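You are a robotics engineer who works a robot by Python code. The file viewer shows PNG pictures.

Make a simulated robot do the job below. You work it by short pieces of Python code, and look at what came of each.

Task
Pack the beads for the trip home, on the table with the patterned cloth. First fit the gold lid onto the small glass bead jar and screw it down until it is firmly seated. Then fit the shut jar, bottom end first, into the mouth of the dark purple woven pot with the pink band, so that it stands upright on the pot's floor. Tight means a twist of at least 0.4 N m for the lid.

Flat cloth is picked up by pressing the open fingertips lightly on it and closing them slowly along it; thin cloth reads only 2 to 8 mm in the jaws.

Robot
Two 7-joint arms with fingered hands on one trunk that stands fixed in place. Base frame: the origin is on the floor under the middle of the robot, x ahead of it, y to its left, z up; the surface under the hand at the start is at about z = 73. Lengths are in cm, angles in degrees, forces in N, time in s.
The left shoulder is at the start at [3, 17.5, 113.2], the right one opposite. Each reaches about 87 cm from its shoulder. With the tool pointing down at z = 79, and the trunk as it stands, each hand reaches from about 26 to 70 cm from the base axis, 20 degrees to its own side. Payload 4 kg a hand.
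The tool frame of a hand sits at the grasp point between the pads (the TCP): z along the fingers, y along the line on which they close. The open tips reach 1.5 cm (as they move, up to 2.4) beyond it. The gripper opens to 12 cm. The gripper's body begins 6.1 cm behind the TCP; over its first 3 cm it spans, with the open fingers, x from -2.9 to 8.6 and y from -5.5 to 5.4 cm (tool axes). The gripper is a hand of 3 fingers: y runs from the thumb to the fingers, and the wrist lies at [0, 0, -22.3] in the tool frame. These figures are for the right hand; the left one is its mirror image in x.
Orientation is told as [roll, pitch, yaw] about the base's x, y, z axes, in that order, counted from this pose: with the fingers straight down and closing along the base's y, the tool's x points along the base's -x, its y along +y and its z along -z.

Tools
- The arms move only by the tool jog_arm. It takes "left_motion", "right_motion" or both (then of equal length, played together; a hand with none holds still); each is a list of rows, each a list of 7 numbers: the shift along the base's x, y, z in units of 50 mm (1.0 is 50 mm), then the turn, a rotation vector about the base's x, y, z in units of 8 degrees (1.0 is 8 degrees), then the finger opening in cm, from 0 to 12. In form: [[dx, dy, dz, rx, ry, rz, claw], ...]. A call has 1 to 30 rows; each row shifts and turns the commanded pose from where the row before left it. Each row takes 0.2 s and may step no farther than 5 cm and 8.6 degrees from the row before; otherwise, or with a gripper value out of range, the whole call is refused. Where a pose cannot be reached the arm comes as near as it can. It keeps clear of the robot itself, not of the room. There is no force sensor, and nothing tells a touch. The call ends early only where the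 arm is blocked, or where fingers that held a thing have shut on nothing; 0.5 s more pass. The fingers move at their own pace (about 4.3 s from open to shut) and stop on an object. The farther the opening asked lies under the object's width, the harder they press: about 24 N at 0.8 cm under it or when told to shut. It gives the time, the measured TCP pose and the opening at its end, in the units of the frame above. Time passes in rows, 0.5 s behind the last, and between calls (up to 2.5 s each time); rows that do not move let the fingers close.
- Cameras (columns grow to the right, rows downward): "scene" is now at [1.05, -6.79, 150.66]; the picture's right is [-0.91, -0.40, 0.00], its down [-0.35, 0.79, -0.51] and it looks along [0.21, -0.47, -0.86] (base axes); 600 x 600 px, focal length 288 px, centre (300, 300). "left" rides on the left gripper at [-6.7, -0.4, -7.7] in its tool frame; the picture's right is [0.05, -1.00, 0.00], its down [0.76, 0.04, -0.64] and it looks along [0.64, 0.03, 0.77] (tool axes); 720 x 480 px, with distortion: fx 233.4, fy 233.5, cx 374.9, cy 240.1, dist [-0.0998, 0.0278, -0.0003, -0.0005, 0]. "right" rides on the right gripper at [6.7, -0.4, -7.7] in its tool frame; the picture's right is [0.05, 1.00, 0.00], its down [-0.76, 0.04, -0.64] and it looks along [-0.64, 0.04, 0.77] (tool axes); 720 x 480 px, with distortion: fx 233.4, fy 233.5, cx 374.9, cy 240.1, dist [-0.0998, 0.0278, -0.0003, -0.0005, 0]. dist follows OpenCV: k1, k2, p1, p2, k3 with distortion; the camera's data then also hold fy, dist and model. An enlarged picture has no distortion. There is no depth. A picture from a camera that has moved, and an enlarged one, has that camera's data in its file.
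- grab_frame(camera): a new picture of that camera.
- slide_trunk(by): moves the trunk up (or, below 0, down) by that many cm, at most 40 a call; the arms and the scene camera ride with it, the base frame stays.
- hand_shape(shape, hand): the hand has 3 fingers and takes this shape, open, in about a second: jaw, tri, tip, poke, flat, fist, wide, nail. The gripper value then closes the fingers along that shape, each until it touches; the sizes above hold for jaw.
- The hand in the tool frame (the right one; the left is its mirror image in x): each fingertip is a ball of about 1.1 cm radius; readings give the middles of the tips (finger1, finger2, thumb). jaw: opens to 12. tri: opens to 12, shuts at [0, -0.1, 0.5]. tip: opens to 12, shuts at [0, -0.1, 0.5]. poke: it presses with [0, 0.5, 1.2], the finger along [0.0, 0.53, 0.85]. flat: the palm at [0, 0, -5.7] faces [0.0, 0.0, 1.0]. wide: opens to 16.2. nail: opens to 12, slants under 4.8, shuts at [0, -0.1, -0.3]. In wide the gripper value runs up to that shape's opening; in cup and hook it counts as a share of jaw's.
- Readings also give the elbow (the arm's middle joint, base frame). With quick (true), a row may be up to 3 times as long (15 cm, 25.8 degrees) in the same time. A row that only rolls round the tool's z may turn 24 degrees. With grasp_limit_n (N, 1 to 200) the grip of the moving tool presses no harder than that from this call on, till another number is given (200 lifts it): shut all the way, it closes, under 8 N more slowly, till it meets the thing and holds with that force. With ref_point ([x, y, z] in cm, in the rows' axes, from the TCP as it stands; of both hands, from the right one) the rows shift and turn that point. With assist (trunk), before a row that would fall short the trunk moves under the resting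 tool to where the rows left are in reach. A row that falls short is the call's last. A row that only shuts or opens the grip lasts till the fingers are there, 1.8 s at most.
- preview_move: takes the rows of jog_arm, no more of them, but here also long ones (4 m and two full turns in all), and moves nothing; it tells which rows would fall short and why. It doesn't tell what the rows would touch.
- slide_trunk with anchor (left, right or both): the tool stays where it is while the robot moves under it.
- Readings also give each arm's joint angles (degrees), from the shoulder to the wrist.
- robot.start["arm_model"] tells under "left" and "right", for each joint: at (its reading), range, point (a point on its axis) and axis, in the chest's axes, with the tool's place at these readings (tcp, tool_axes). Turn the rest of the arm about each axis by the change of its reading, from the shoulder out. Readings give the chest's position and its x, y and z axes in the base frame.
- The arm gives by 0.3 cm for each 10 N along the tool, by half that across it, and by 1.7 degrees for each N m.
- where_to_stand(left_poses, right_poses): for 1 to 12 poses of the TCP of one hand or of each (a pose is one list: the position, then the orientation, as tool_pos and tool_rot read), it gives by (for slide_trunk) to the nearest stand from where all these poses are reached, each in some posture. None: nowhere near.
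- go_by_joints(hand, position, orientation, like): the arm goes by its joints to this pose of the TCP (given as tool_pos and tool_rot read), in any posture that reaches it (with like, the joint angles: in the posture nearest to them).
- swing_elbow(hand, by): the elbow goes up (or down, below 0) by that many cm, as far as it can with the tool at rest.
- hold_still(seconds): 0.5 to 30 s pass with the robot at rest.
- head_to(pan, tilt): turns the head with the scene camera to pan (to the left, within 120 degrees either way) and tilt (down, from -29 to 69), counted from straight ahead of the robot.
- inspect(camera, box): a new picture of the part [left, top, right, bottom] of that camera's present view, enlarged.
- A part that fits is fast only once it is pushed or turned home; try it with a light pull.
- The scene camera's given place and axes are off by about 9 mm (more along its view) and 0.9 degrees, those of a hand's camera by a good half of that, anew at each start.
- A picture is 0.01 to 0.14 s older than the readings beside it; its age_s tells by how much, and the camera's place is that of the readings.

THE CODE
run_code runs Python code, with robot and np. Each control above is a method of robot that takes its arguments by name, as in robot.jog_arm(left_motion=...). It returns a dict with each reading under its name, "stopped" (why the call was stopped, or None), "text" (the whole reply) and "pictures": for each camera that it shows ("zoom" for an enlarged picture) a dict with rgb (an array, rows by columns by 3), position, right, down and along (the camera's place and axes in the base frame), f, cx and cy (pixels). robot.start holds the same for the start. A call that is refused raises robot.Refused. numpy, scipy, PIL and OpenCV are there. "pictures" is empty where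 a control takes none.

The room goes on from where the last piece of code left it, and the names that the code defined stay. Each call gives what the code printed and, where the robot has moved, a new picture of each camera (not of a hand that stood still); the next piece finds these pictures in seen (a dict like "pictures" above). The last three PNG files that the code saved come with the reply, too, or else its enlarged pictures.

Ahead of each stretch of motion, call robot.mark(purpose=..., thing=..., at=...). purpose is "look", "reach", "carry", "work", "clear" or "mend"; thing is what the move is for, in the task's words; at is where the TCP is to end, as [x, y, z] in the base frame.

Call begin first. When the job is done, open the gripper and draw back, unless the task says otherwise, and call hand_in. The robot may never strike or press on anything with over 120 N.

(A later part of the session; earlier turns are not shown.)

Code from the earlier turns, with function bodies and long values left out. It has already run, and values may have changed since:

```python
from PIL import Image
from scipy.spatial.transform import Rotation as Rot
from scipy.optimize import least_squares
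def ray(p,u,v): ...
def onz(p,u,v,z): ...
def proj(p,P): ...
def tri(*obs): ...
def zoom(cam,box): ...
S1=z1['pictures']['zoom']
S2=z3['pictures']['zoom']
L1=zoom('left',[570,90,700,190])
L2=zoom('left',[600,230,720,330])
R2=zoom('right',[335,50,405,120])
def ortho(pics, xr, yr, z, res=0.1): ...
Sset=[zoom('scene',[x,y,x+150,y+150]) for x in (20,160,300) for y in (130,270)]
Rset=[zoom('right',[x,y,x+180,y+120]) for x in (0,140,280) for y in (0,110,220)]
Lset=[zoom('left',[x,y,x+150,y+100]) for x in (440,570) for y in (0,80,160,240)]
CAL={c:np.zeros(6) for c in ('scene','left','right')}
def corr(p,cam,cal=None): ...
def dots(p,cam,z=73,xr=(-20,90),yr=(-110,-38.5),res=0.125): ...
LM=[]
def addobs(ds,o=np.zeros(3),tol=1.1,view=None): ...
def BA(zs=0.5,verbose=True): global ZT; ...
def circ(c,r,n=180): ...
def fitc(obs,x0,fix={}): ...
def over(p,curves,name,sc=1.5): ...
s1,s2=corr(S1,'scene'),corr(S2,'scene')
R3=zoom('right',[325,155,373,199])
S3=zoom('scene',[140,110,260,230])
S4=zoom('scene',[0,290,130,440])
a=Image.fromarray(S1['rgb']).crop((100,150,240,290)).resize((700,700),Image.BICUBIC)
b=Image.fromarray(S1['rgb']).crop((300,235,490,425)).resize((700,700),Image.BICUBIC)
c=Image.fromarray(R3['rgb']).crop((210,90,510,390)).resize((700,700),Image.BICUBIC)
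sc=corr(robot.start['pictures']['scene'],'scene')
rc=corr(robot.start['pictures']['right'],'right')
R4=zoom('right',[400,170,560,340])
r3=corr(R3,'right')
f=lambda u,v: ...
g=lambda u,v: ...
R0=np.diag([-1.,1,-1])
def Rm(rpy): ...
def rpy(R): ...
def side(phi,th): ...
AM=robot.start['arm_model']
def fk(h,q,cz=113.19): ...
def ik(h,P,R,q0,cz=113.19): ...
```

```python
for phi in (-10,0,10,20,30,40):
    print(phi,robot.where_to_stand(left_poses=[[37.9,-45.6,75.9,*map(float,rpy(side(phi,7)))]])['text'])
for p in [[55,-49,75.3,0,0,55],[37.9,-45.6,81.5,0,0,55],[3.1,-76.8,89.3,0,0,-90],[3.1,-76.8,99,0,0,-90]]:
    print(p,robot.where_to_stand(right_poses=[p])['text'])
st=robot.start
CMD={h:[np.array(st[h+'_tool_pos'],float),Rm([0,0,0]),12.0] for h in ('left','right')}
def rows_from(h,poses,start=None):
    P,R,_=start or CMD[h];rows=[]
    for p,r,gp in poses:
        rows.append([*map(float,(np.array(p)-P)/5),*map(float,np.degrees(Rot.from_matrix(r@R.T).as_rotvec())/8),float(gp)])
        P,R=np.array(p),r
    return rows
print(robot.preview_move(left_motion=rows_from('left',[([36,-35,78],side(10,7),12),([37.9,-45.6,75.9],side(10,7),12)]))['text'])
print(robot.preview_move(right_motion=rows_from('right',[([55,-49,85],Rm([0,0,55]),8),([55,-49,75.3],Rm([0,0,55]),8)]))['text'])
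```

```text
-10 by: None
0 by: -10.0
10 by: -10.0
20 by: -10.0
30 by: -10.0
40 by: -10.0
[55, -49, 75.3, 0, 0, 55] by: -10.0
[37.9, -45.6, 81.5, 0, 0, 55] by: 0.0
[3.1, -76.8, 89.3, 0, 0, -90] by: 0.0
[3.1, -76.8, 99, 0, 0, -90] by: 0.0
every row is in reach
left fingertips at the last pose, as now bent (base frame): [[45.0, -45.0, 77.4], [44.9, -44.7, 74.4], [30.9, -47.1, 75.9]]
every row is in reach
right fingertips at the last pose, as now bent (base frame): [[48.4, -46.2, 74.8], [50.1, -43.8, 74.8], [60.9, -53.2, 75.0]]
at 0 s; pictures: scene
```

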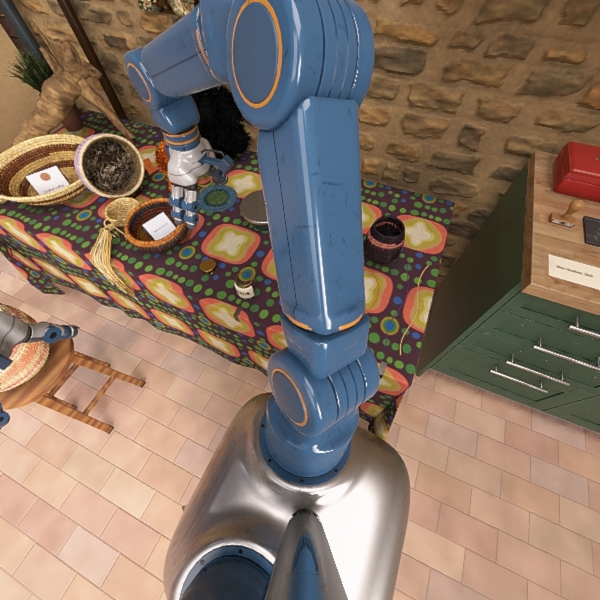

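```python
def brief(r,hs=('left','right')):
    print('t',r['clock'],'stopped',r['stopped'],'chest',r['chest position'])
    for h in hs: print(h,r[h+'_tool_pos'],r[h+'_tool_rot'],'w',r[h+'_gripper_width'],r[h+'_fingertips'],r[h+'_joint angles'])
def ease(n,ramp=0.25):
    t=(np.arange(n)+.5)/n;v=np.minimum(1,np.minimum(t,1-t)/ramp);return np.cumsum(v)/v.sum()
def path(h,P,R=None,g=None,n=10,via=(),rend=1.0,gnow=False,start=None,ramp=.25):
    P0,Ra,g0=start or CMD[h];R=Ra if R is None else R;g=g0 if g is None else g
    C=[P0,*[np.array(v,float) for v in via],np.array(P,float)]
    def bez(s):
        c=C
        while len(c)>1:c=[(1-s)*a+s*b for a,b in zip(c,c[1:])]
        return c[0]
    ss=np.linspace(0,1,200);B=np.array([bez(s) for s in ss]);L=np.r_[0,np.cumsum(np.linalg.norm(np.diff(B,axis=0),axis=1))]
    rv=Rot.from_matrix(R@Ra.T).as_rotvec();out=[]
    for s in ease(n,ramp):
        p=bez(np.interp(s*L[-1],L,ss)) if L[-1]>1e-6 else C[-1]
        out.append((p,Rot.from_rotvec(rv*min(1,s/rend)).as_matrix()@Ra,g if gnow else g0+(g-g0)*s))
    return out
LOG=[]
def go(left=None,right=None,preview=False,**kw):
    a={}
    if left: a['left_motion']=rows_from('left',left)
    if right: a['right_motion']=rows_from('right',right)
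    if preview:
        t=robot.preview_move(**a)['text'];print(t);return t
    r=robot.jog_arm(**a,**kw)
    if left: CMD['left']=list(left[-1])
    if right: CMD['right']=list(right[-1])
    brief(r);LOG.append(r)
    for h in ('left','right'):
        print(h,'err',np.array(r[h+'_tool_pos'])-CMD[h][0],np.degrees(Rot.from_matrix(Rm(r[h+'_tool_rot'])@CMD[h][1].T).as_rotvec()))
    return r
JAR=np.array([37.87,-45.6,0]);LID=np.array([55.1,-48.96,0])
RL=side(10,7);preL=JAR+[0,0,76.2]-RL[:,2]*9
robot.mark(purpose='reach',thing='gold lid',at=[55.1,-49,75.4])
r=robot.slide_trunk(by=-10);brief(r)
for h in CMD: CMD[h][0]=np.array(r[h+'_tool_pos'],float)
pl=path('left',preL,RL,12,n=16,via=[[38,-22,81]]);pr=path('right',LID+[0,0,82],Rm([0,0,55]),7.5,n=16,via=[[54,-48.6,93]])
t=go(pl,pr,preview=True)
if 'every row is in reach' in t: r=go(pl,pr)
```

```text
t 1.8 stopped None chest [0.01, 0.15, 103.21]
left [44.66, -2.06, 98.69] [0.0, -0.1, -0.1] w 11.98 [[-1.5, 7.1, 0.46], [1.52, 7.1, 0.42], [-0.04, -7.27, 0.33]] [-34.5, 34.2, -5.8, 92.9, -15.8, 64.0, 127.7]
right [40.52, -44.48, 100.31] [0.0, 0.0, 0.0] w 12.02 [[1.49, 6.95, 0.5], [-1.45, 7.0, 0.48], [0.04, -7.25, 0.27]] [30.8, 13.5, 5.2, 90.8, -20.7, 68.0, -109.3]
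every row is in reach
left fingertips at the last pose, as now bent (base frame): [[43.5, -36.2, 78.6], [43.4, -35.9, 75.7], [29.3, -38.3, 77.2]]
right fingertips at the last pose, as now bent (base frame): [[48.4, -46.1, 81.5], [50.2, -43.7, 81.5], [60.9, -53.1, 81.6]]
Traceback (most recent call last):
  File "code11", line 41, in <module>
    if 'every row is in reach' in t: r=go(pl,pr)
                                       ~~^^^^^^^
  File "code11", line 27, in go
    r=robot.jog_arm(**a,**kw)
Refused: row 5 steps farther than a row can; nothing moved
at 2 s; pictures: scene, right, left
```

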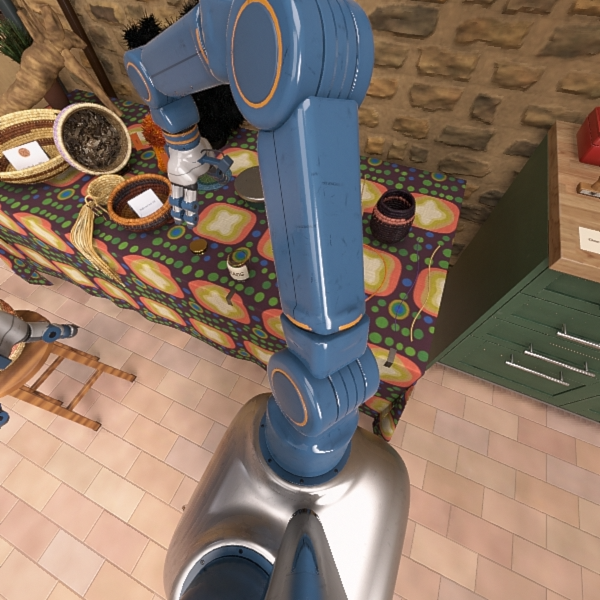

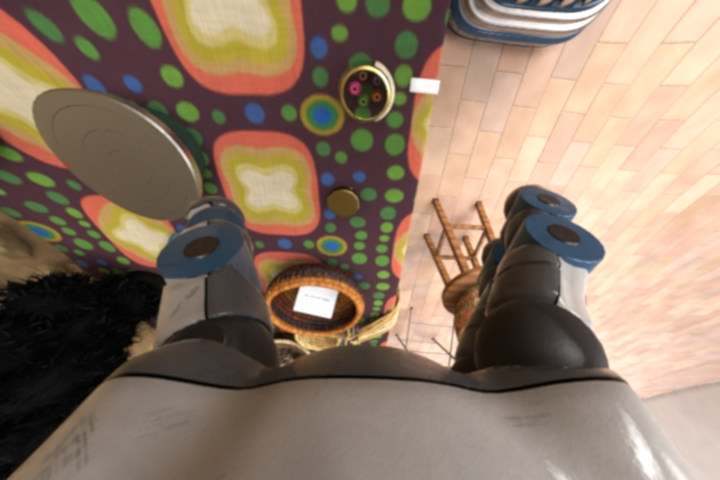

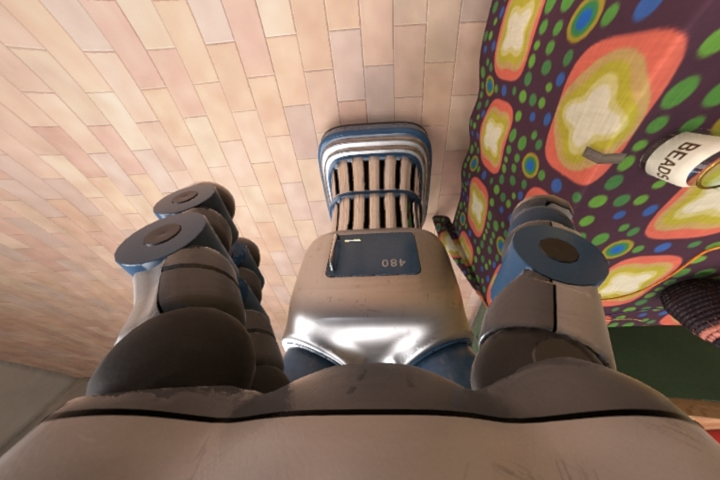

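```python
V={}
V['scene1']=('scene',[zoom('scene',[x,y,x+150,y+150]) for x,y in ((130,200),(330,170),(330,290))]+[zoom('scene',[345,170,445,270])])
V['right1']=('right',[zoom('right',[x,y,x+210,y+140]) for x in (60,240) for y in (0,130)])
V['left1']=('left',[zoom('left',[560,y,720,y+107]) for y in (0,90,180)])
for k in ('scene1','right1','left1'):
    c,ps=V[k];addobs(sum([dots(p,c,ZT) for p in ps],[]),tol=.8,view=k)
BA()
pl=path('left',preL,RL,12,n=18,via=[[38,-22,81]],ramp=.2);pr=path('right',LID+[0,0,82],Rm([0,0,55]),7.5,n=18,via=[[54,-48.6,93]])
r=go(pl,pr)
Image.fromarray(V['scene1'][1][-1]['rgb']).save('a1.png')
```

```text
107 lm; rms 0.05028798560541081 z 72.17617044580734 
 {'scene': array([ 0.68, -0.47,  0.62,  0.22,  0.61, -0.54]), 'left': array([-0.39, -0.47, -0.15,  0.12,  0.24,  0.45]), 'right': array([ 0.87, -0.52, -0.46, -0.06,  0.53,  0.13])} 
sd [0.06 0.12 0.17 0.23 0.21 0.24 0.07 0.14 0.16 0.19 0.21 0.22 0.08 0.14
 0.16 0.18 0.21 0.23 0.21]
t 5.8 stopped None chest [0.03, 0.15, 103.17]
left [36.39, -36.84, 77.01] [-0.5, -82.8, -79.6] w 11.98 [[-1.5, 7.1, 0.46], [1.52, 7.1, 0.42], [-0.04, -7.27, 0.33]] [-51.6, 89.8, -15.4, 91.8, -32.9, -72.2, 99.8]
right [54.98, -48.94, 81.89] [0.0, 0.2, 55.1] w 7.55 [[1.42, 4.74, 0.48], [-1.55, 4.82, 0.59], [-0.03, -4.96, 0.26]] [34.6, 54.6, 12.5, 51.6, -30.4, 67.4, -163.1]
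left err [ 0.07 -0.04 -0.29] [ 0.19  0.1  -0.1 ]
right err [-0.12  0.02 -0.11] [-0.16  0.11  0.1 ]
at 6 s; pictures: scene, right, left, a1.png
```

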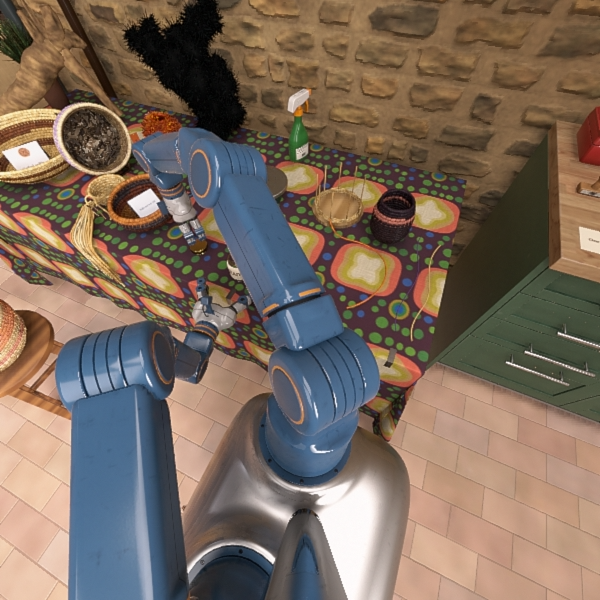

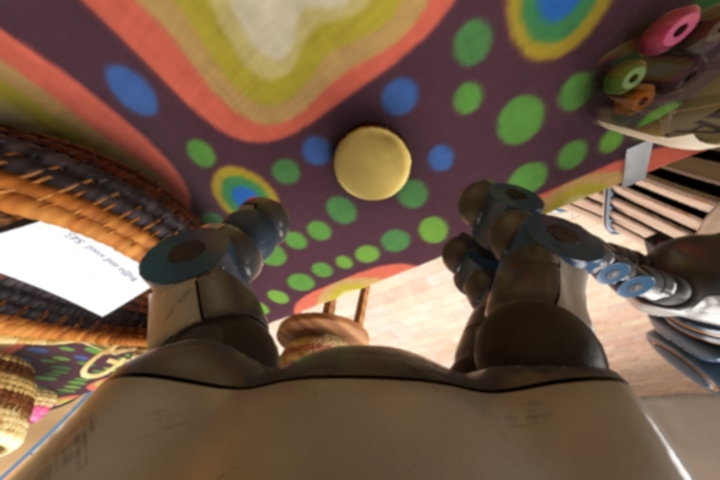

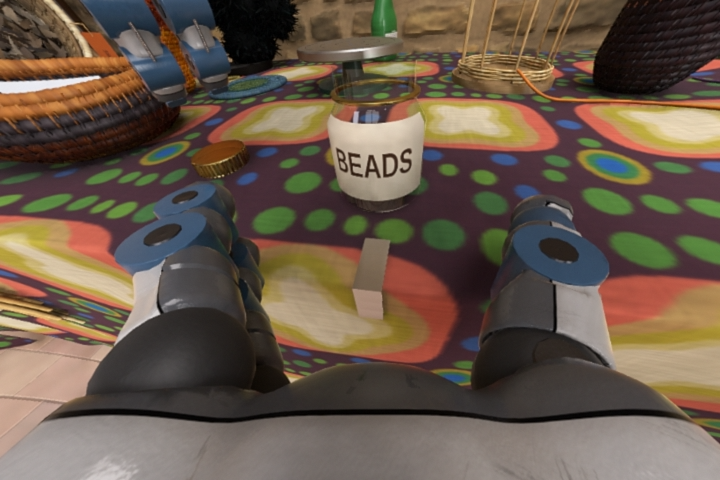

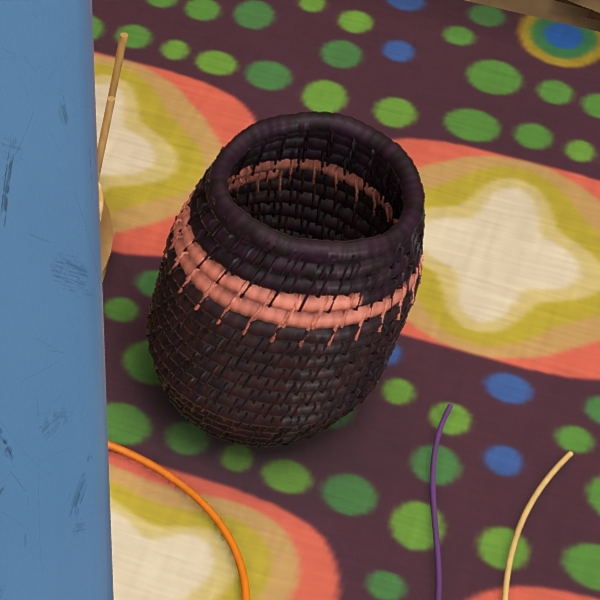

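```python
V['scene0']=('scene',Sset);V['right0']=('right',Rset);V['left0']=('left',Lset)
V['scene2']=('scene',[zoom('scene',[x,y,x+150,y+150]) for x,y in ((110,200),(300,150),(310,280))])
V['right2']=('right',[zoom('right',[280,70,490,210]),zoom('right',[260,150,470,290]),zoom('right',[430,0,640,200]),zoom('right',[90,50,300,190])])
V['left2']=('left',[zoom('left',[270,70,495,220]),zoom('left',[130,110,340,250]),zoom('left',[300,150,510,290]),zoom('left',[480,120,720,280])])
VO={}
def cv_(p,view):
    cam=view.rstrip('0123456789')
    return corr(p,cam,{cam:CAL[cam]+VO.get(view,np.zeros(6))})
def BA(zs=0.5,vs=(.07,.07)):
    global ZT
    L=[l for l in LM if len(l['obs'])>1]
    cams=['scene','left','right'];views=sorted({d['view'] for l in L for d in l['obs']})
    rows=[]
    for j,l in enumerate(L):
        for d in l['obs']:
            p=d['p'];R=np.stack([p['right'],p['down'],p['along']],1);U,_,Vt=np.linalg.svd(R);R=U@Vt
            o,dd=ray(p,*d['uv'])
            rows.append((j,views.index(d['view']),o,R,R.T@dd))
    J,C,Oo,Rr,Dc=[np.array([r[k] for r in rows]) for k in range(5)]
    vc=np.array([cams.index(v.rstrip('0123456789')) for v in views]);nv=len(views)
    sig=np.array([.55]*3+[.45,.45,.8]+([.33]*3+[.27,.27,.45])*2);vsig=np.tile([vs[0]]*3+[vs[1]]*3,nv)
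    def pts(x):
        c=x[:18].reshape(3,6)[vc]+x[19:].reshape(nv,6)
        dR=Rot.from_rotvec(np.radians(c[:,:3])).as_matrix()
        d=np.einsum('nij,njk,nk->ni',Rr,dR[C],Dc);o=Oo+np.einsum('nij,nj->ni',Rr,c[C,3:])
        P=o+d*((x[18]-o[:,2])/d[:,2])[:,None]
        M=np.stack([np.bincount(J,P[:,k])/np.bincount(J) for k in range(3)],1)
        return P,M
    def res(x):
        P,M=pts(x)
        e=(P-M[J])[:,:2].ravel()/0.04
        e=np.sign(e)*np.sqrt(2*(np.sqrt(1+e*e)-1))
        return np.concatenate([e,x[:18]/sig,[(x[18]-73)/zs],x[19:]/vsig])
    s=least_squares(res,np.r_[np.concatenate([CAL[c] for c in cams]),ZT,np.zeros(6*nv)])
    P,M=pts(s.x);cov=np.linalg.inv(s.jac.T@s.jac)
    for i,c in enumerate(cams): CAL[c]=s.x[6*i:6*i+6]
    for i,v in enumerate(views): VO[v]=s.x[19+6*i:25+6*i]
    ZT=s.x[18]
    for l,m in zip(L,M): l['P']=m
    for l in LM:
        if len(l['obs'])==1:
            d=l['obs'][0];l['P']=onz(cv_(d['p'],d['view']),*d['uv'],ZT)
    E=np.linalg.norm(P-M[J],axis=1)
    print(len(L),'lm; z',round(ZT,2),CAL,'\nsd',np.sqrt(np.diag(cov))[:19])
    for i,v in enumerate(views): print(v,(C==i).sum(),round(np.median(E[C==i]),3),VO[v])
BA()
for k in ('scene2','right2','left2'):
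    c,ps=V[k];addobs(sum([dots(p,c,ZT) for p in ps],[]),tol=.9,view=k)
BA()
Image.fromarray(V['right2'][1][0]['rgb']).save('b1.png');Image.fromarray(V['left2'][1][0]['rgb']).save('b2.png');Image.fromarray(V['left2'][1][1]['rgb']).save('b3.png')
```

```text
107 lm; z 72.69 {'scene': array([ 0.46, -0.69,  0.59,  0.04,  0.14, -0.63]), 'left': array([-0.29, -0.29,  0.05,  0.11,  0.05,  0.44]), 'right': array([-0.05, -0.2 , -0.39,  0.03,  0.24,  0.05])} 
sd [0.09 0.13 0.18 0.25 0.22 0.33 0.08 0.15 0.16 0.21 0.21 0.24 0.1  0.15
 0.16 0.21 0.21 0.23 0.26]
left0 34 0.009 [-0.04 -0.03 -0.   -0.07 -0.04  0.01]
left1 18 0.006 [0.03 0.01 0.01 0.08 0.04 0.  ]
right0 55 0.008 [ 0.07 -0.02  0.03 -0.03 -0.04 -0.03]
right1 49 0.007 [-0.07  0.01 -0.05  0.03  0.06  0.03]
scene0 85 0.007 [-0.    0.    0.   -0.   -0.01  0.  ]
scene1 76 0.007 [ 0.01 -0.01  0.01  0.01  0.01 -0.01]
121 lm; z 72.99 {'scene': array([ 0.47, -0.75,  0.45,  0.18,  0.07, -1.06]), 'left': array([-0.29, -0.17, -0.04, -0.09,  0.38,  0.35]), 'right': array([-0.01, -0.09, -0.52,  0.17,  0.47, -0.26])} 
sd [0.07 0.1  0.14 0.19 0.11 0.18 0.07 0.12 0.14 0.09 0.06 0.13 0.07 0.12
 0.13 0.1  0.11 0.1  0.13]
left0 38 0.009 [-0.04 -0.02 -0.01 -0.08 -0.04 -0.02]
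left1 18 0.007 [ 0.04  0.02  0.    0.09  0.03 -0.01]
left2 5 0.019 [-0.01 -0.    0.   -0.01  0.03  0.04]
right0 60 0.008 [ 0.07 -0.04  0.03 -0.05 -0.05 -0.03]
right1 49 0.007 [-0.07 -0.   -0.05  0.    0.03  0.04]
right2 22 0.019 [-0.    0.04 -0.    0.05  0.05 -0.02]
scene0 88 0.008 [ 0.    0.    0.   -0.01 -0.   -0.01]
scene1 78 0.008 [ 0.01 -0.01  0.    0.01  0.01 -0.  ]
scene2 74 0.007 [-0.   -0.    0.   -0.   -0.01  0.  ]
at 6 s; pictures: b1.png, b2.png, b3.png
```

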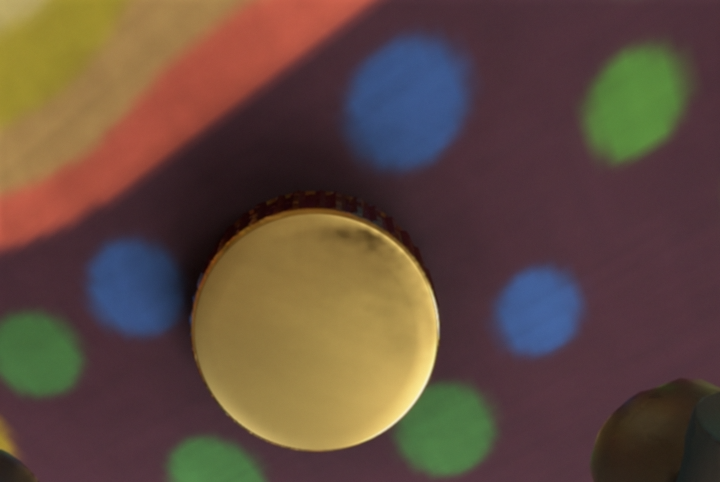

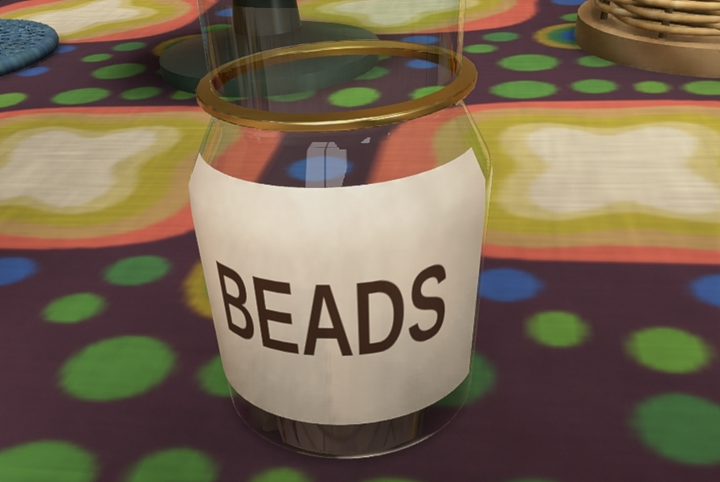

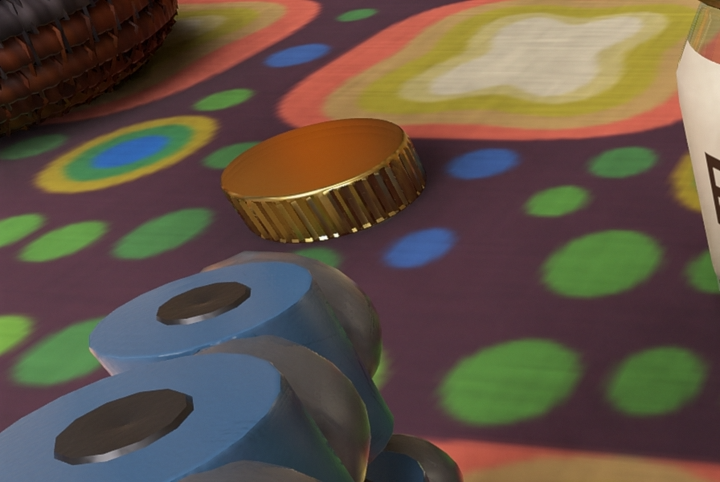

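```python
L5=zoom('left',[315,40,435,120]);Image.fromarray(L5['rgb']).resize((1440,964),Image.BICUBIC).save('c1.png')
im=L1['rgb'][120:400,320:640].astype(float)
Image.fromarray(np.clip((im/255)**0.8*255,0,255).astype(np.uint8)).resize((1120,980),Image.BICUBIC).save('c2.png')
```

```text
at 6 s; pictures: c1.png, c2.png
```

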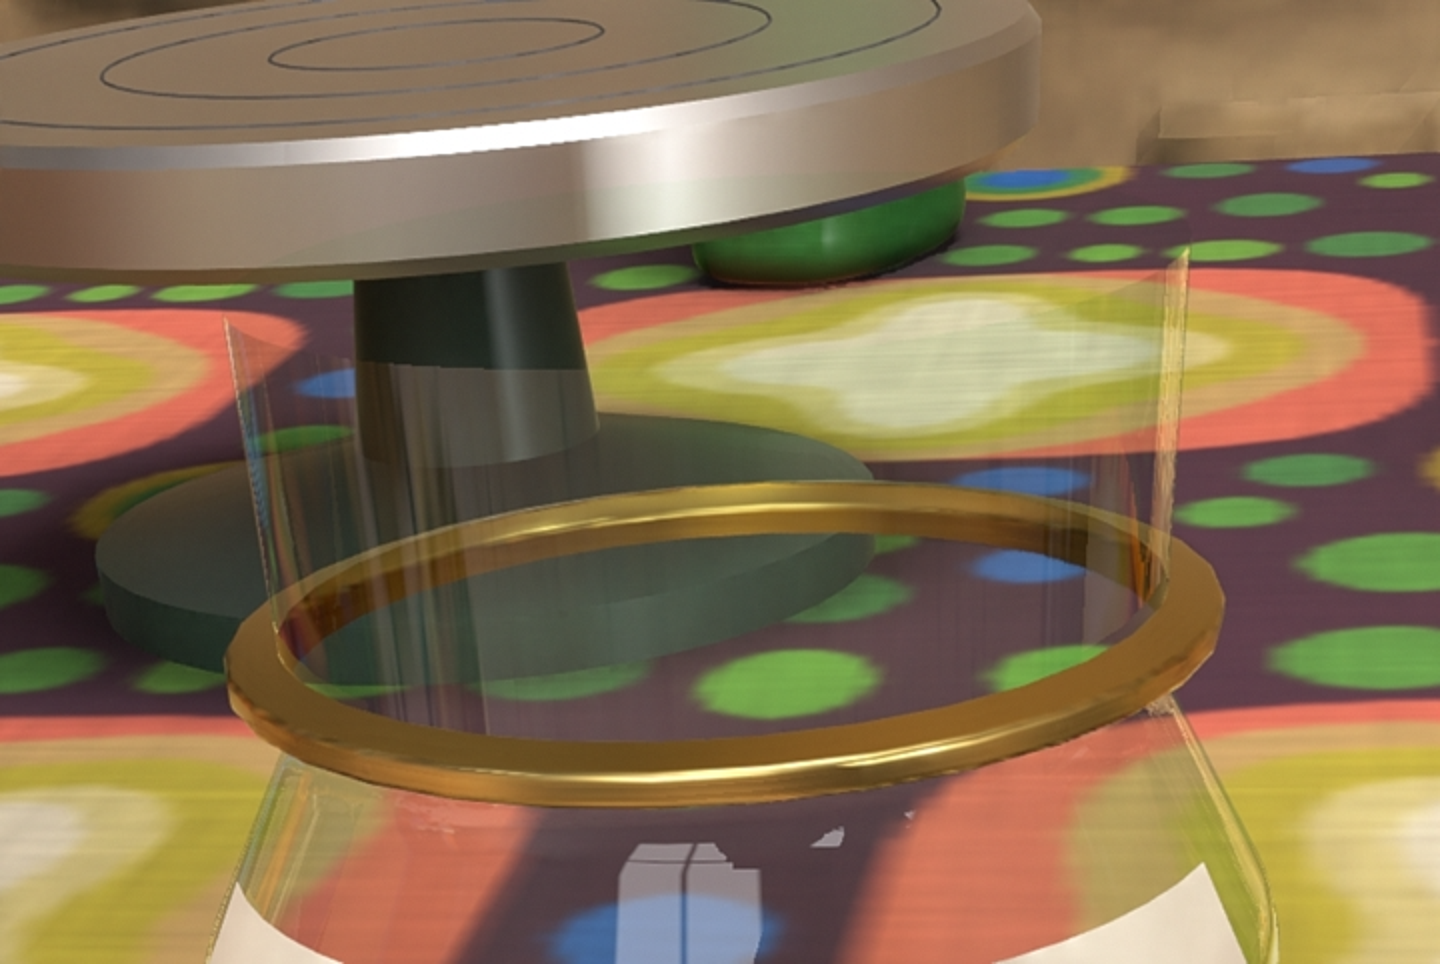

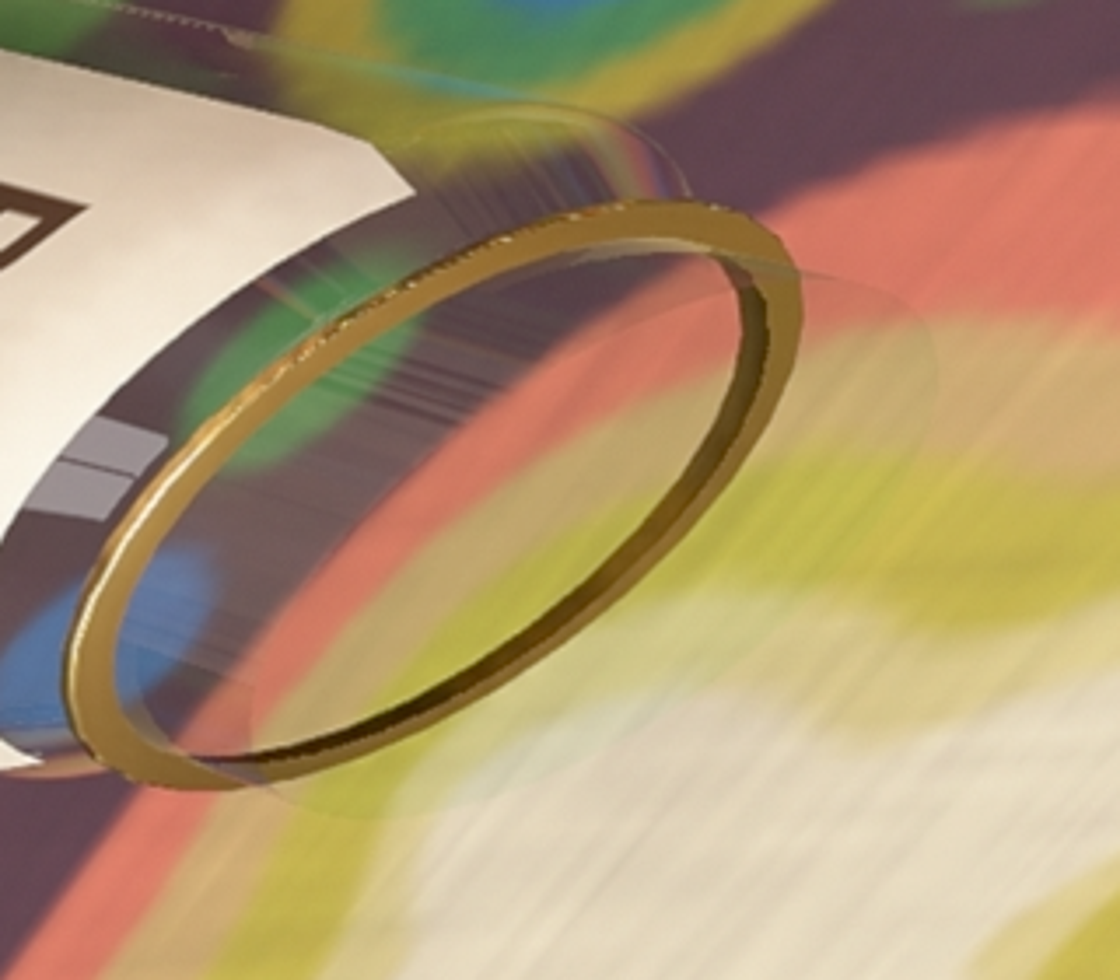

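```python
s1,s2=cv_(S1,'scene0'),cv_(S2,'scene0');r2,r3=cv_(R2,'right0'),cv_(R3,'right0');l1,l2=cv_(L1,'left0'),cv_(L2,'left0')
l5=cv_(L5,'left2');l6=cv_(V['left2'][1][0],'left2');l7=cv_(V['left2'][1][1],'left2');r5=cv_(V['right2'][1][0],'right2')
def fitp(obs,x0,fix={}):
    # pixel-distance circle fit
    free=[i for i in range(4) if i not in fix]
    def full(x):
        v=np.array(x0,float);v[free]=x
        for k in fix: v[k]=fix[k]
        return v
    def res(x):
        v=full(x);C=circ(v[:3],v[3],1500);o=[]
        for p,ps in obs:
            for u,w in ps:
                oo,d=ray(p,u,w);o.append(np.linalg.norm(np.cross(C-oo,d),axis=1).min())
        return o
    s=least_squares(res,np.array(x0,float)[free],diff_step=1e-4);return full(s.x),round(np.abs(s.fun).max(),3)
H=lambda ps:[(u/2-.25,v/2-.25) for u,v in ps]
jr=fitp([(s1,[(330,297),(384,252),(439,292)]),(r2,[(224,240),(347,96),(469,245),(350,392)]),(l1,[(549,205),(510,177)]),(l5,H([(226,672),(1225,595),(800,481),(650,780)]))],[37.9,-45.6,80.2,2.7]);print('collar',jr)
j=jr[0]
k=lambda u,v:(320+u/3.5-.35,120+v/3.5-.35)
mo=fitp([(l5,H([(224,318),(1189,248),(380,363),(590,369),(1100,295)])),(l1,[k(937,370),k(860,282),k(340,820),k(800,600)])],[j[0],j[1],82,2.4],{0:j[0],1:j[1]});print('mouth',mo)
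print('base',fitp([(l6,[(350,458),(231,395),(470,400),(280,446),(430,439)])],[j[0],j[1],73,3],{0:j[0],1:j[1]}))
print('shoulder',fitp([(l6,[(188,185),(493,165)]),(r2,[(211,230),(490,230),(350,62),(350,399)])],[j[0],j[1],78,3],{0:j[0],1:j[1]}))
lt=fitp([(r3,[f(10,360),f(320,79),f(679,410),f(370,702),f(600,195),f(60,205)]),(r5,[(191,325),(315,208),(440,330),(320,451)]),(l7,[(221,183),(350,118),(409,135),(300,195)])],[55,-49,74.5,2.7]);print('lid top',lt)
print('lid bot',fitp([(r3,[f(340,9),f(520,57),f(660,210),f(170,57),f(690,330)]),(r5,[(315,191)]),(l7,[(300,243),(425,180),(380,221)])],[55,-49,73,2.7]))
```

```text
collar (array([ 37.79, -45.59,  80.26,   2.72]), np.float64(0.089))
mouth (array([ 37.79, -45.59,  81.8 ,   2.42]), np.float64(0.037))
base (array([ 37.79, -45.59,  73.32,   3.23]), np.float64(0.044))
shoulder (array([ 37.79, -45.59,  78.6 ,   3.21]), np.float64(0.053))
lid top (array([ 55.11, -48.96,  74.43,   2.71]), np.float64(0.096))
lid bot (array([ 55.18, -48.93,  73.01,   2.73]), np.float64(0.021))
at 6 s; pictures: none, as the robot has not moved
```

```python
JAR=np.array([37.79,-45.59,0]);LID=np.array([55.13,-48.95,0])
S5=zoom('scene',[180,265,270,355]);s5=cv_(S5,'scene2');s3=cv_(S3,'scene0')
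L8=zoom('left',[100,0,265,110]);l8=cv_(L8,'left2')
def cambox(h,P,R,w,ht,d0,d1):
    m=1 if h=='right' else -1
    c=np.array([6.7*m,-.4,-7.7]);rt=np.array([.05,m,0]);dn=np.array([-.76*m,.04,-.64]);al=np.array([-.64*m,.035,.77])
    out=[]
    for d in (d0,d1): out.append(np.array([c+a*w*rt+b*ht*dn-d*al for a,b in ((1,1),(1,-1),(-1,-1),(-1,1),(1,1))]))
    out+= [np.array([out[0][i],out[1][i]]) for i in range(4)]
    return [o@R.T+P for o in out]
PL,RLm=np.array(r['left_tool_pos']),Rm(r['left_tool_rot'])
over(s3,cambox('right',np.array(st['right_tool_pos']),R0,1.6,1.4,0,2),'d1.png')
over(s5,cambox('left',PL,RLm,1.6,1.4,0,2),'d2.png')
PR,RRm=np.array(r['right_tool_pos']),Rm(r['right_tool_rot'])
def ball(p,c,rad):
    d=c-p['position'];d/=np.linalg.norm(d);a=np.cross(d,[0,0,1.]);a/=np.linalg.norm(a);b=np.cross(d,a);t=np.linspace(0,2*np.pi,60)[:,None]
    return c+rad*(np.cos(t)*a+np.sin(t)*b)
over(l8,[ball(l8,PR+RRm@np.array(t),rr) for t,rr in zip(r['right_fingertips'],(1,1,1.2))],'d3.png')
```

```text
at 6 s; pictures: d1.png, d2.png, d3.png
```

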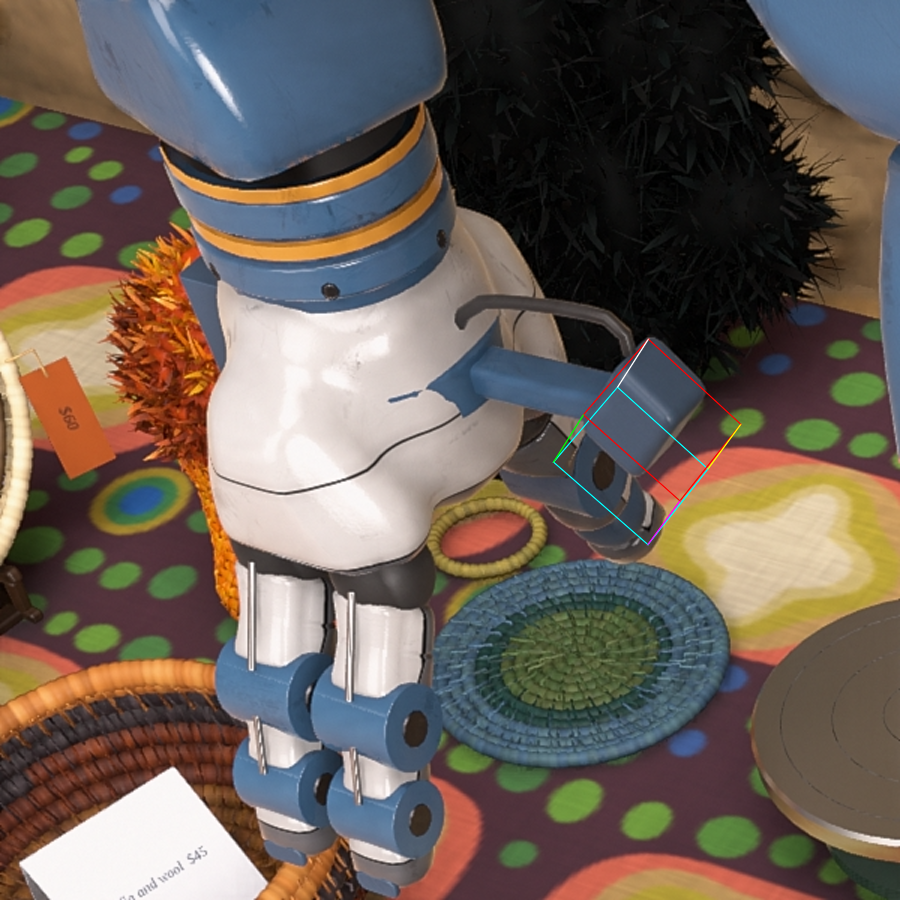

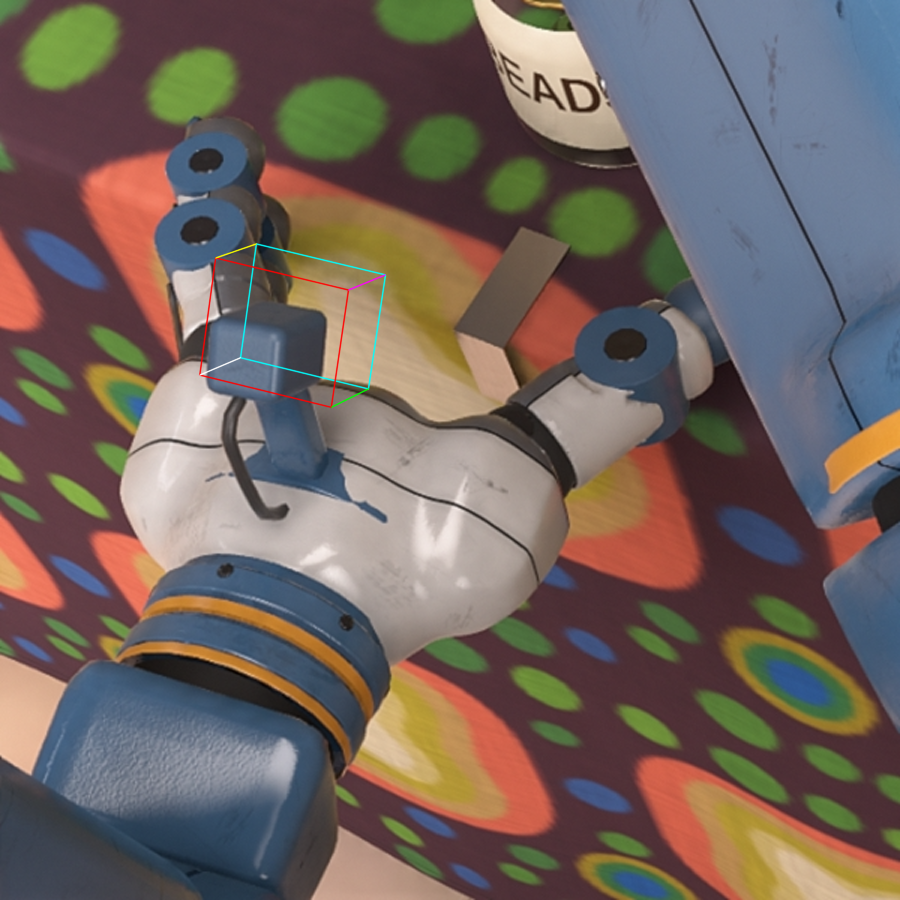

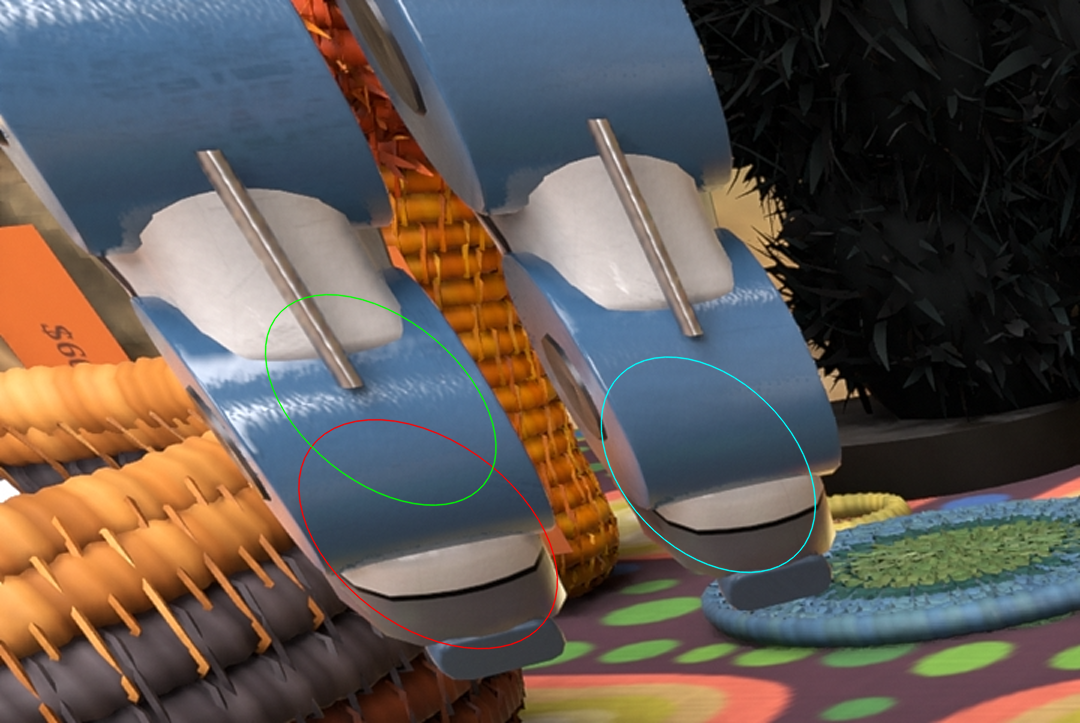

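```python
def toolpt(p,P,R,u,v,ax,val):
    o,d=ray(p,u,v);o=R.T@(o-P);d=R.T@d;return o+d*(val-o[ax])/d[ax]
rr=cv_(seen['right'],'right2');r00=cv_(st['pictures']['right'],'right0')
for u,v,x in ((515,198,2.8),(563,233,2.95),(188,250,1.5)): print(toolpt(rr,PR,RRm,u,v,0,x))
for u,v,x in ((548,199,2.8),(563,234,2.95),(200,247,1.5)): print(toolpt(r00,np.array(st['right_tool_pos']),R0,u,v,0,x))
for u,v,x in ((205,160,-2.8),(198,230,-2.95),(625,345,-1.5),(270,305,-7.5)): print(toolpt(s5,PL,RLm,u/1.5,v/1.5,0,x))
```

```text
[ 2.8   4.8  -1.27]
[ 2.95  5.16 -3.37]
[ 1.5  -5.68 -3.27]
[ 2.8   6.13 -1.29]
[ 2.95  5.11 -3.53]
[ 1.5  -5.22 -3.2 ]
[-2.8   6.72 -0.87]
[-2.95  5.72 -3.24]
[-1.5  -5.58 -3.  ]
[-7.5   0.22 -8.2 ]
at 6 s; pictures: none, as the robot has not moved
```

```python
RL=side(10,3);GL=JAR+[0,0,76.5]-RL[:,2]*0.25
pr=[(LID+[0,0,87],Rm([0,0,55]),5.2),(JAR+[0,0,87],Rm([0,0,55]),5.2),(JAR+[0,0,82.2],Rm([0,0,55]),5.2)]+[(JAR+[0,0,82.0],Rm([0,0,55-20*i]),5.2) for i in range(1,18)]
pl=[(GL,RL,6.4)]*len(pr)
t=go(pl,pr,preview=True)
```

```text
every row is in reach
left fingertips at the last pose, as now bent (base frame): [[44.9, -44.7, 77.9], [44.8, -44.5, 74.9], [30.7, -46.9, 76.4]]
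right fingertips at the last pose, as now bent (base frame): [[32.7, -45.8, 81.5], [33.5, -42.9, 81.5], [42.5, -46.8, 81.7]]
at 6 s; pictures: scene
```

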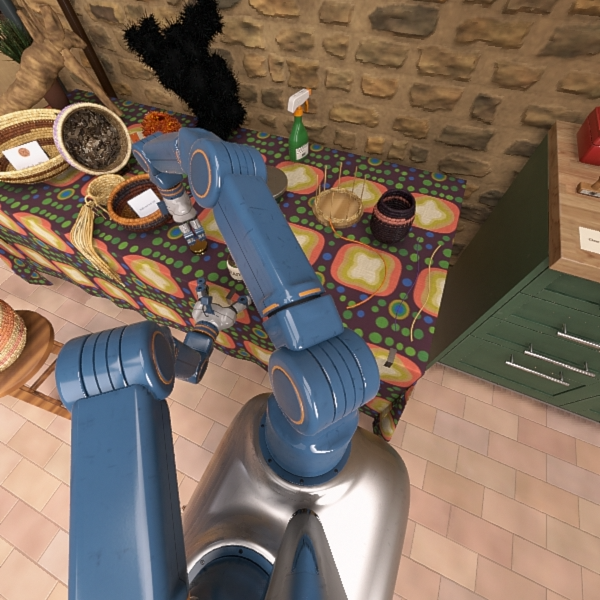

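```python
GL=JAR+[0,0,76.6]-RL[:,2]*0.25
robot.mark(purpose='reach',thing='gold lid and bead jar',at=[55.15,-48.95,74.6])
r=go(path('left',GL,RL,8.2,n=8),path('right',LID+[0.07,0,74.7],None,6.6,n=8))
V['left3']=('left',[zoom('left',[0,130,210,270])]);V['right3']=('right',[zoom('right',[250,150,505,320])])
```

```text
t 7.8 stopped None chest [0.02, 0.16, 103.18]
left [37.81, -45.35, 76.59] [3.5, -87.0, -83.4] w 8.15 [[-1.53, 5.16, 0.51], [1.47, 5.13, 0.57], [0.03, -5.03, 0.44]] [-52.5, 100.1, -12.1, 67.4, -30.9, -61.8, 104.0]
right [55.11, -48.98, 74.68] [0.1, 0.2, 55.1] w 6.64 [[1.52, 4.37, 0.51], [-1.44, 4.34, 0.53], [-0.03, -4.54, 0.27]] [36.0, 62.2, 12.0, 49.1, -31.7, 62.0, -163.0]
left err [ 0.06 -0.01 -0.02] [ 0.03 -0.18  0.1 ]
right err [-0.09 -0.03 -0.02] [-0.11  0.2   0.1 ]
at 8 s; pictures: scene, right, left, 087_zoom.png, 088_zoom.png
```

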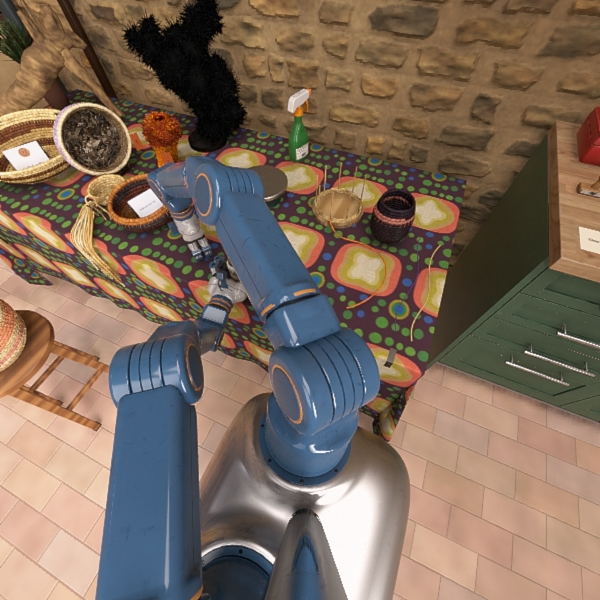

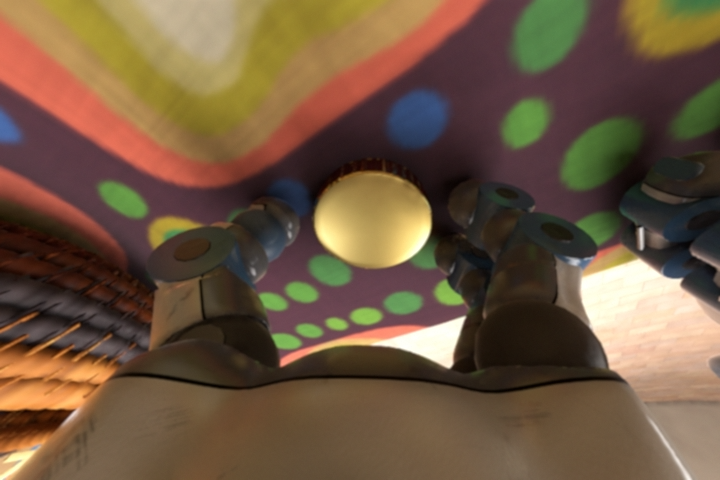

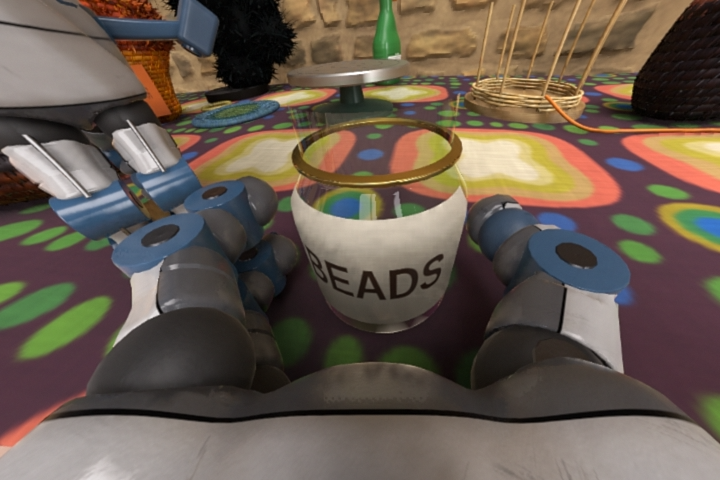

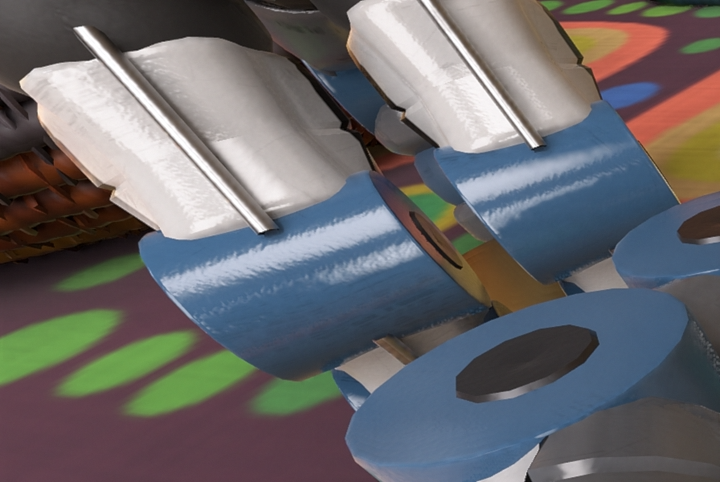

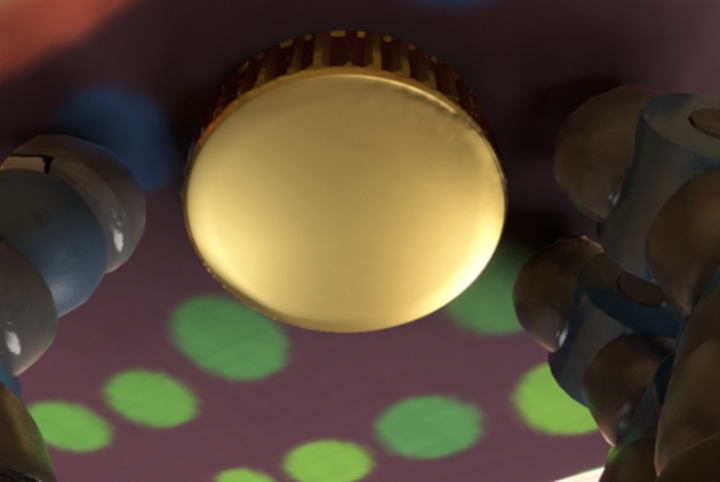

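```python
V['left3'][1].extend([zoom('left',[260,80,500,240]),zoom('left',[480,100,720,260]),seen['left']])
V['right3'][1].extend([seen['right']])
for k_ in ('right3','left3'):
    c,ps=V[k_];addobs(sum([dots(p,c,ZT) for p in ps],[]),tol=.9,view=k_)
BA()
r6=cv_(V['right3'][1][0],'right3');l9=cv_(V['left3'][1][1],'left3')
def pose(r,h): return np.array(r[h+'_tool_pos']),Rm(r[h+'_tool_rot'])
PR,RRm=pose(r,'right');PL,RLm=pose(r,'left')
print(fitp([(r6,[(182,195),(345,66),(508,200),(350,332)])],[55,-49,74.4,2.72],{3:2.72}))
over(r6,[ball(r6,PR+RRm@np.array(t),rr) for t,rr in zip(r['right_fingertips'],(1.05,1.05,1.2))]+[circ(LID+[0,0,74.4],2.72),circ(LID+[0,0,73],2.72)],'e1.png')
over(l9,[ball(l9,PL+RLm@np.array(t),rr) for t,rr in zip(r['left_fingertips'],(1.05,1.05,1.2))]+[circ(JAR+[0,0,80.26],2.72),circ(JAR+[0,0,81.8],2.42)],'e2.png')
```

```text
146 lm; z 73.11 {'scene': array([ 0.46, -0.67,  0.56,  0.02,  0.1 , -1.17]), 'left': array([-0.29, -0.25,  0.05, -0.1 ,  0.38,  0.25]), 'right': array([ 0.  , -0.18, -0.4 ,  0.26,  0.55, -0.34])} 
sd [0.06 0.07 0.06 0.12 0.09 0.14 0.04 0.04 0.06 0.07 0.05 0.09 0.06 0.07
 0.06 0.07 0.1  0.07 0.08]
left0 38 0.01 [-0.04 -0.02  0.01 -0.08 -0.05 -0.03]
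left1 18 0.007 [ 0.03  0.03  0.02  0.09  0.03 -0.02]
left2 26 0.013 [-0.02  0.01 -0.01  0.   -0.01  0.04]
left3 36 0.014 [ 0.01 -0.03 -0.01 -0.01  0.05  0.02]
right0 60 0.009 [ 0.07 -0.05  0.02 -0.06 -0.06 -0.03]
right1 49 0.008 [-0.07 -0.01 -0.06 -0.    0.02  0.04]
right2 22 0.019 [-0.01  0.03 -0.01  0.03  0.06 -0.02]
right3 12 0.023 [0.01 0.02 0.03 0.05 0.01 0.  ]
scene0 89 0.009 [ 0.    0.    0.   -0.01 -0.   -0.  ]
scene1 78 0.008 [ 0.01 -0.01  0.01  0.01  0.01 -0.  ]
scene2 77 0.008 [-0.   -0.    0.    0.   -0.01 -0.  ]
(array([ 55.09, -48.87,  74.5 ,   2.72]), np.float64(0.007))
at 8 s; pictures: e1.png, e2.png
```

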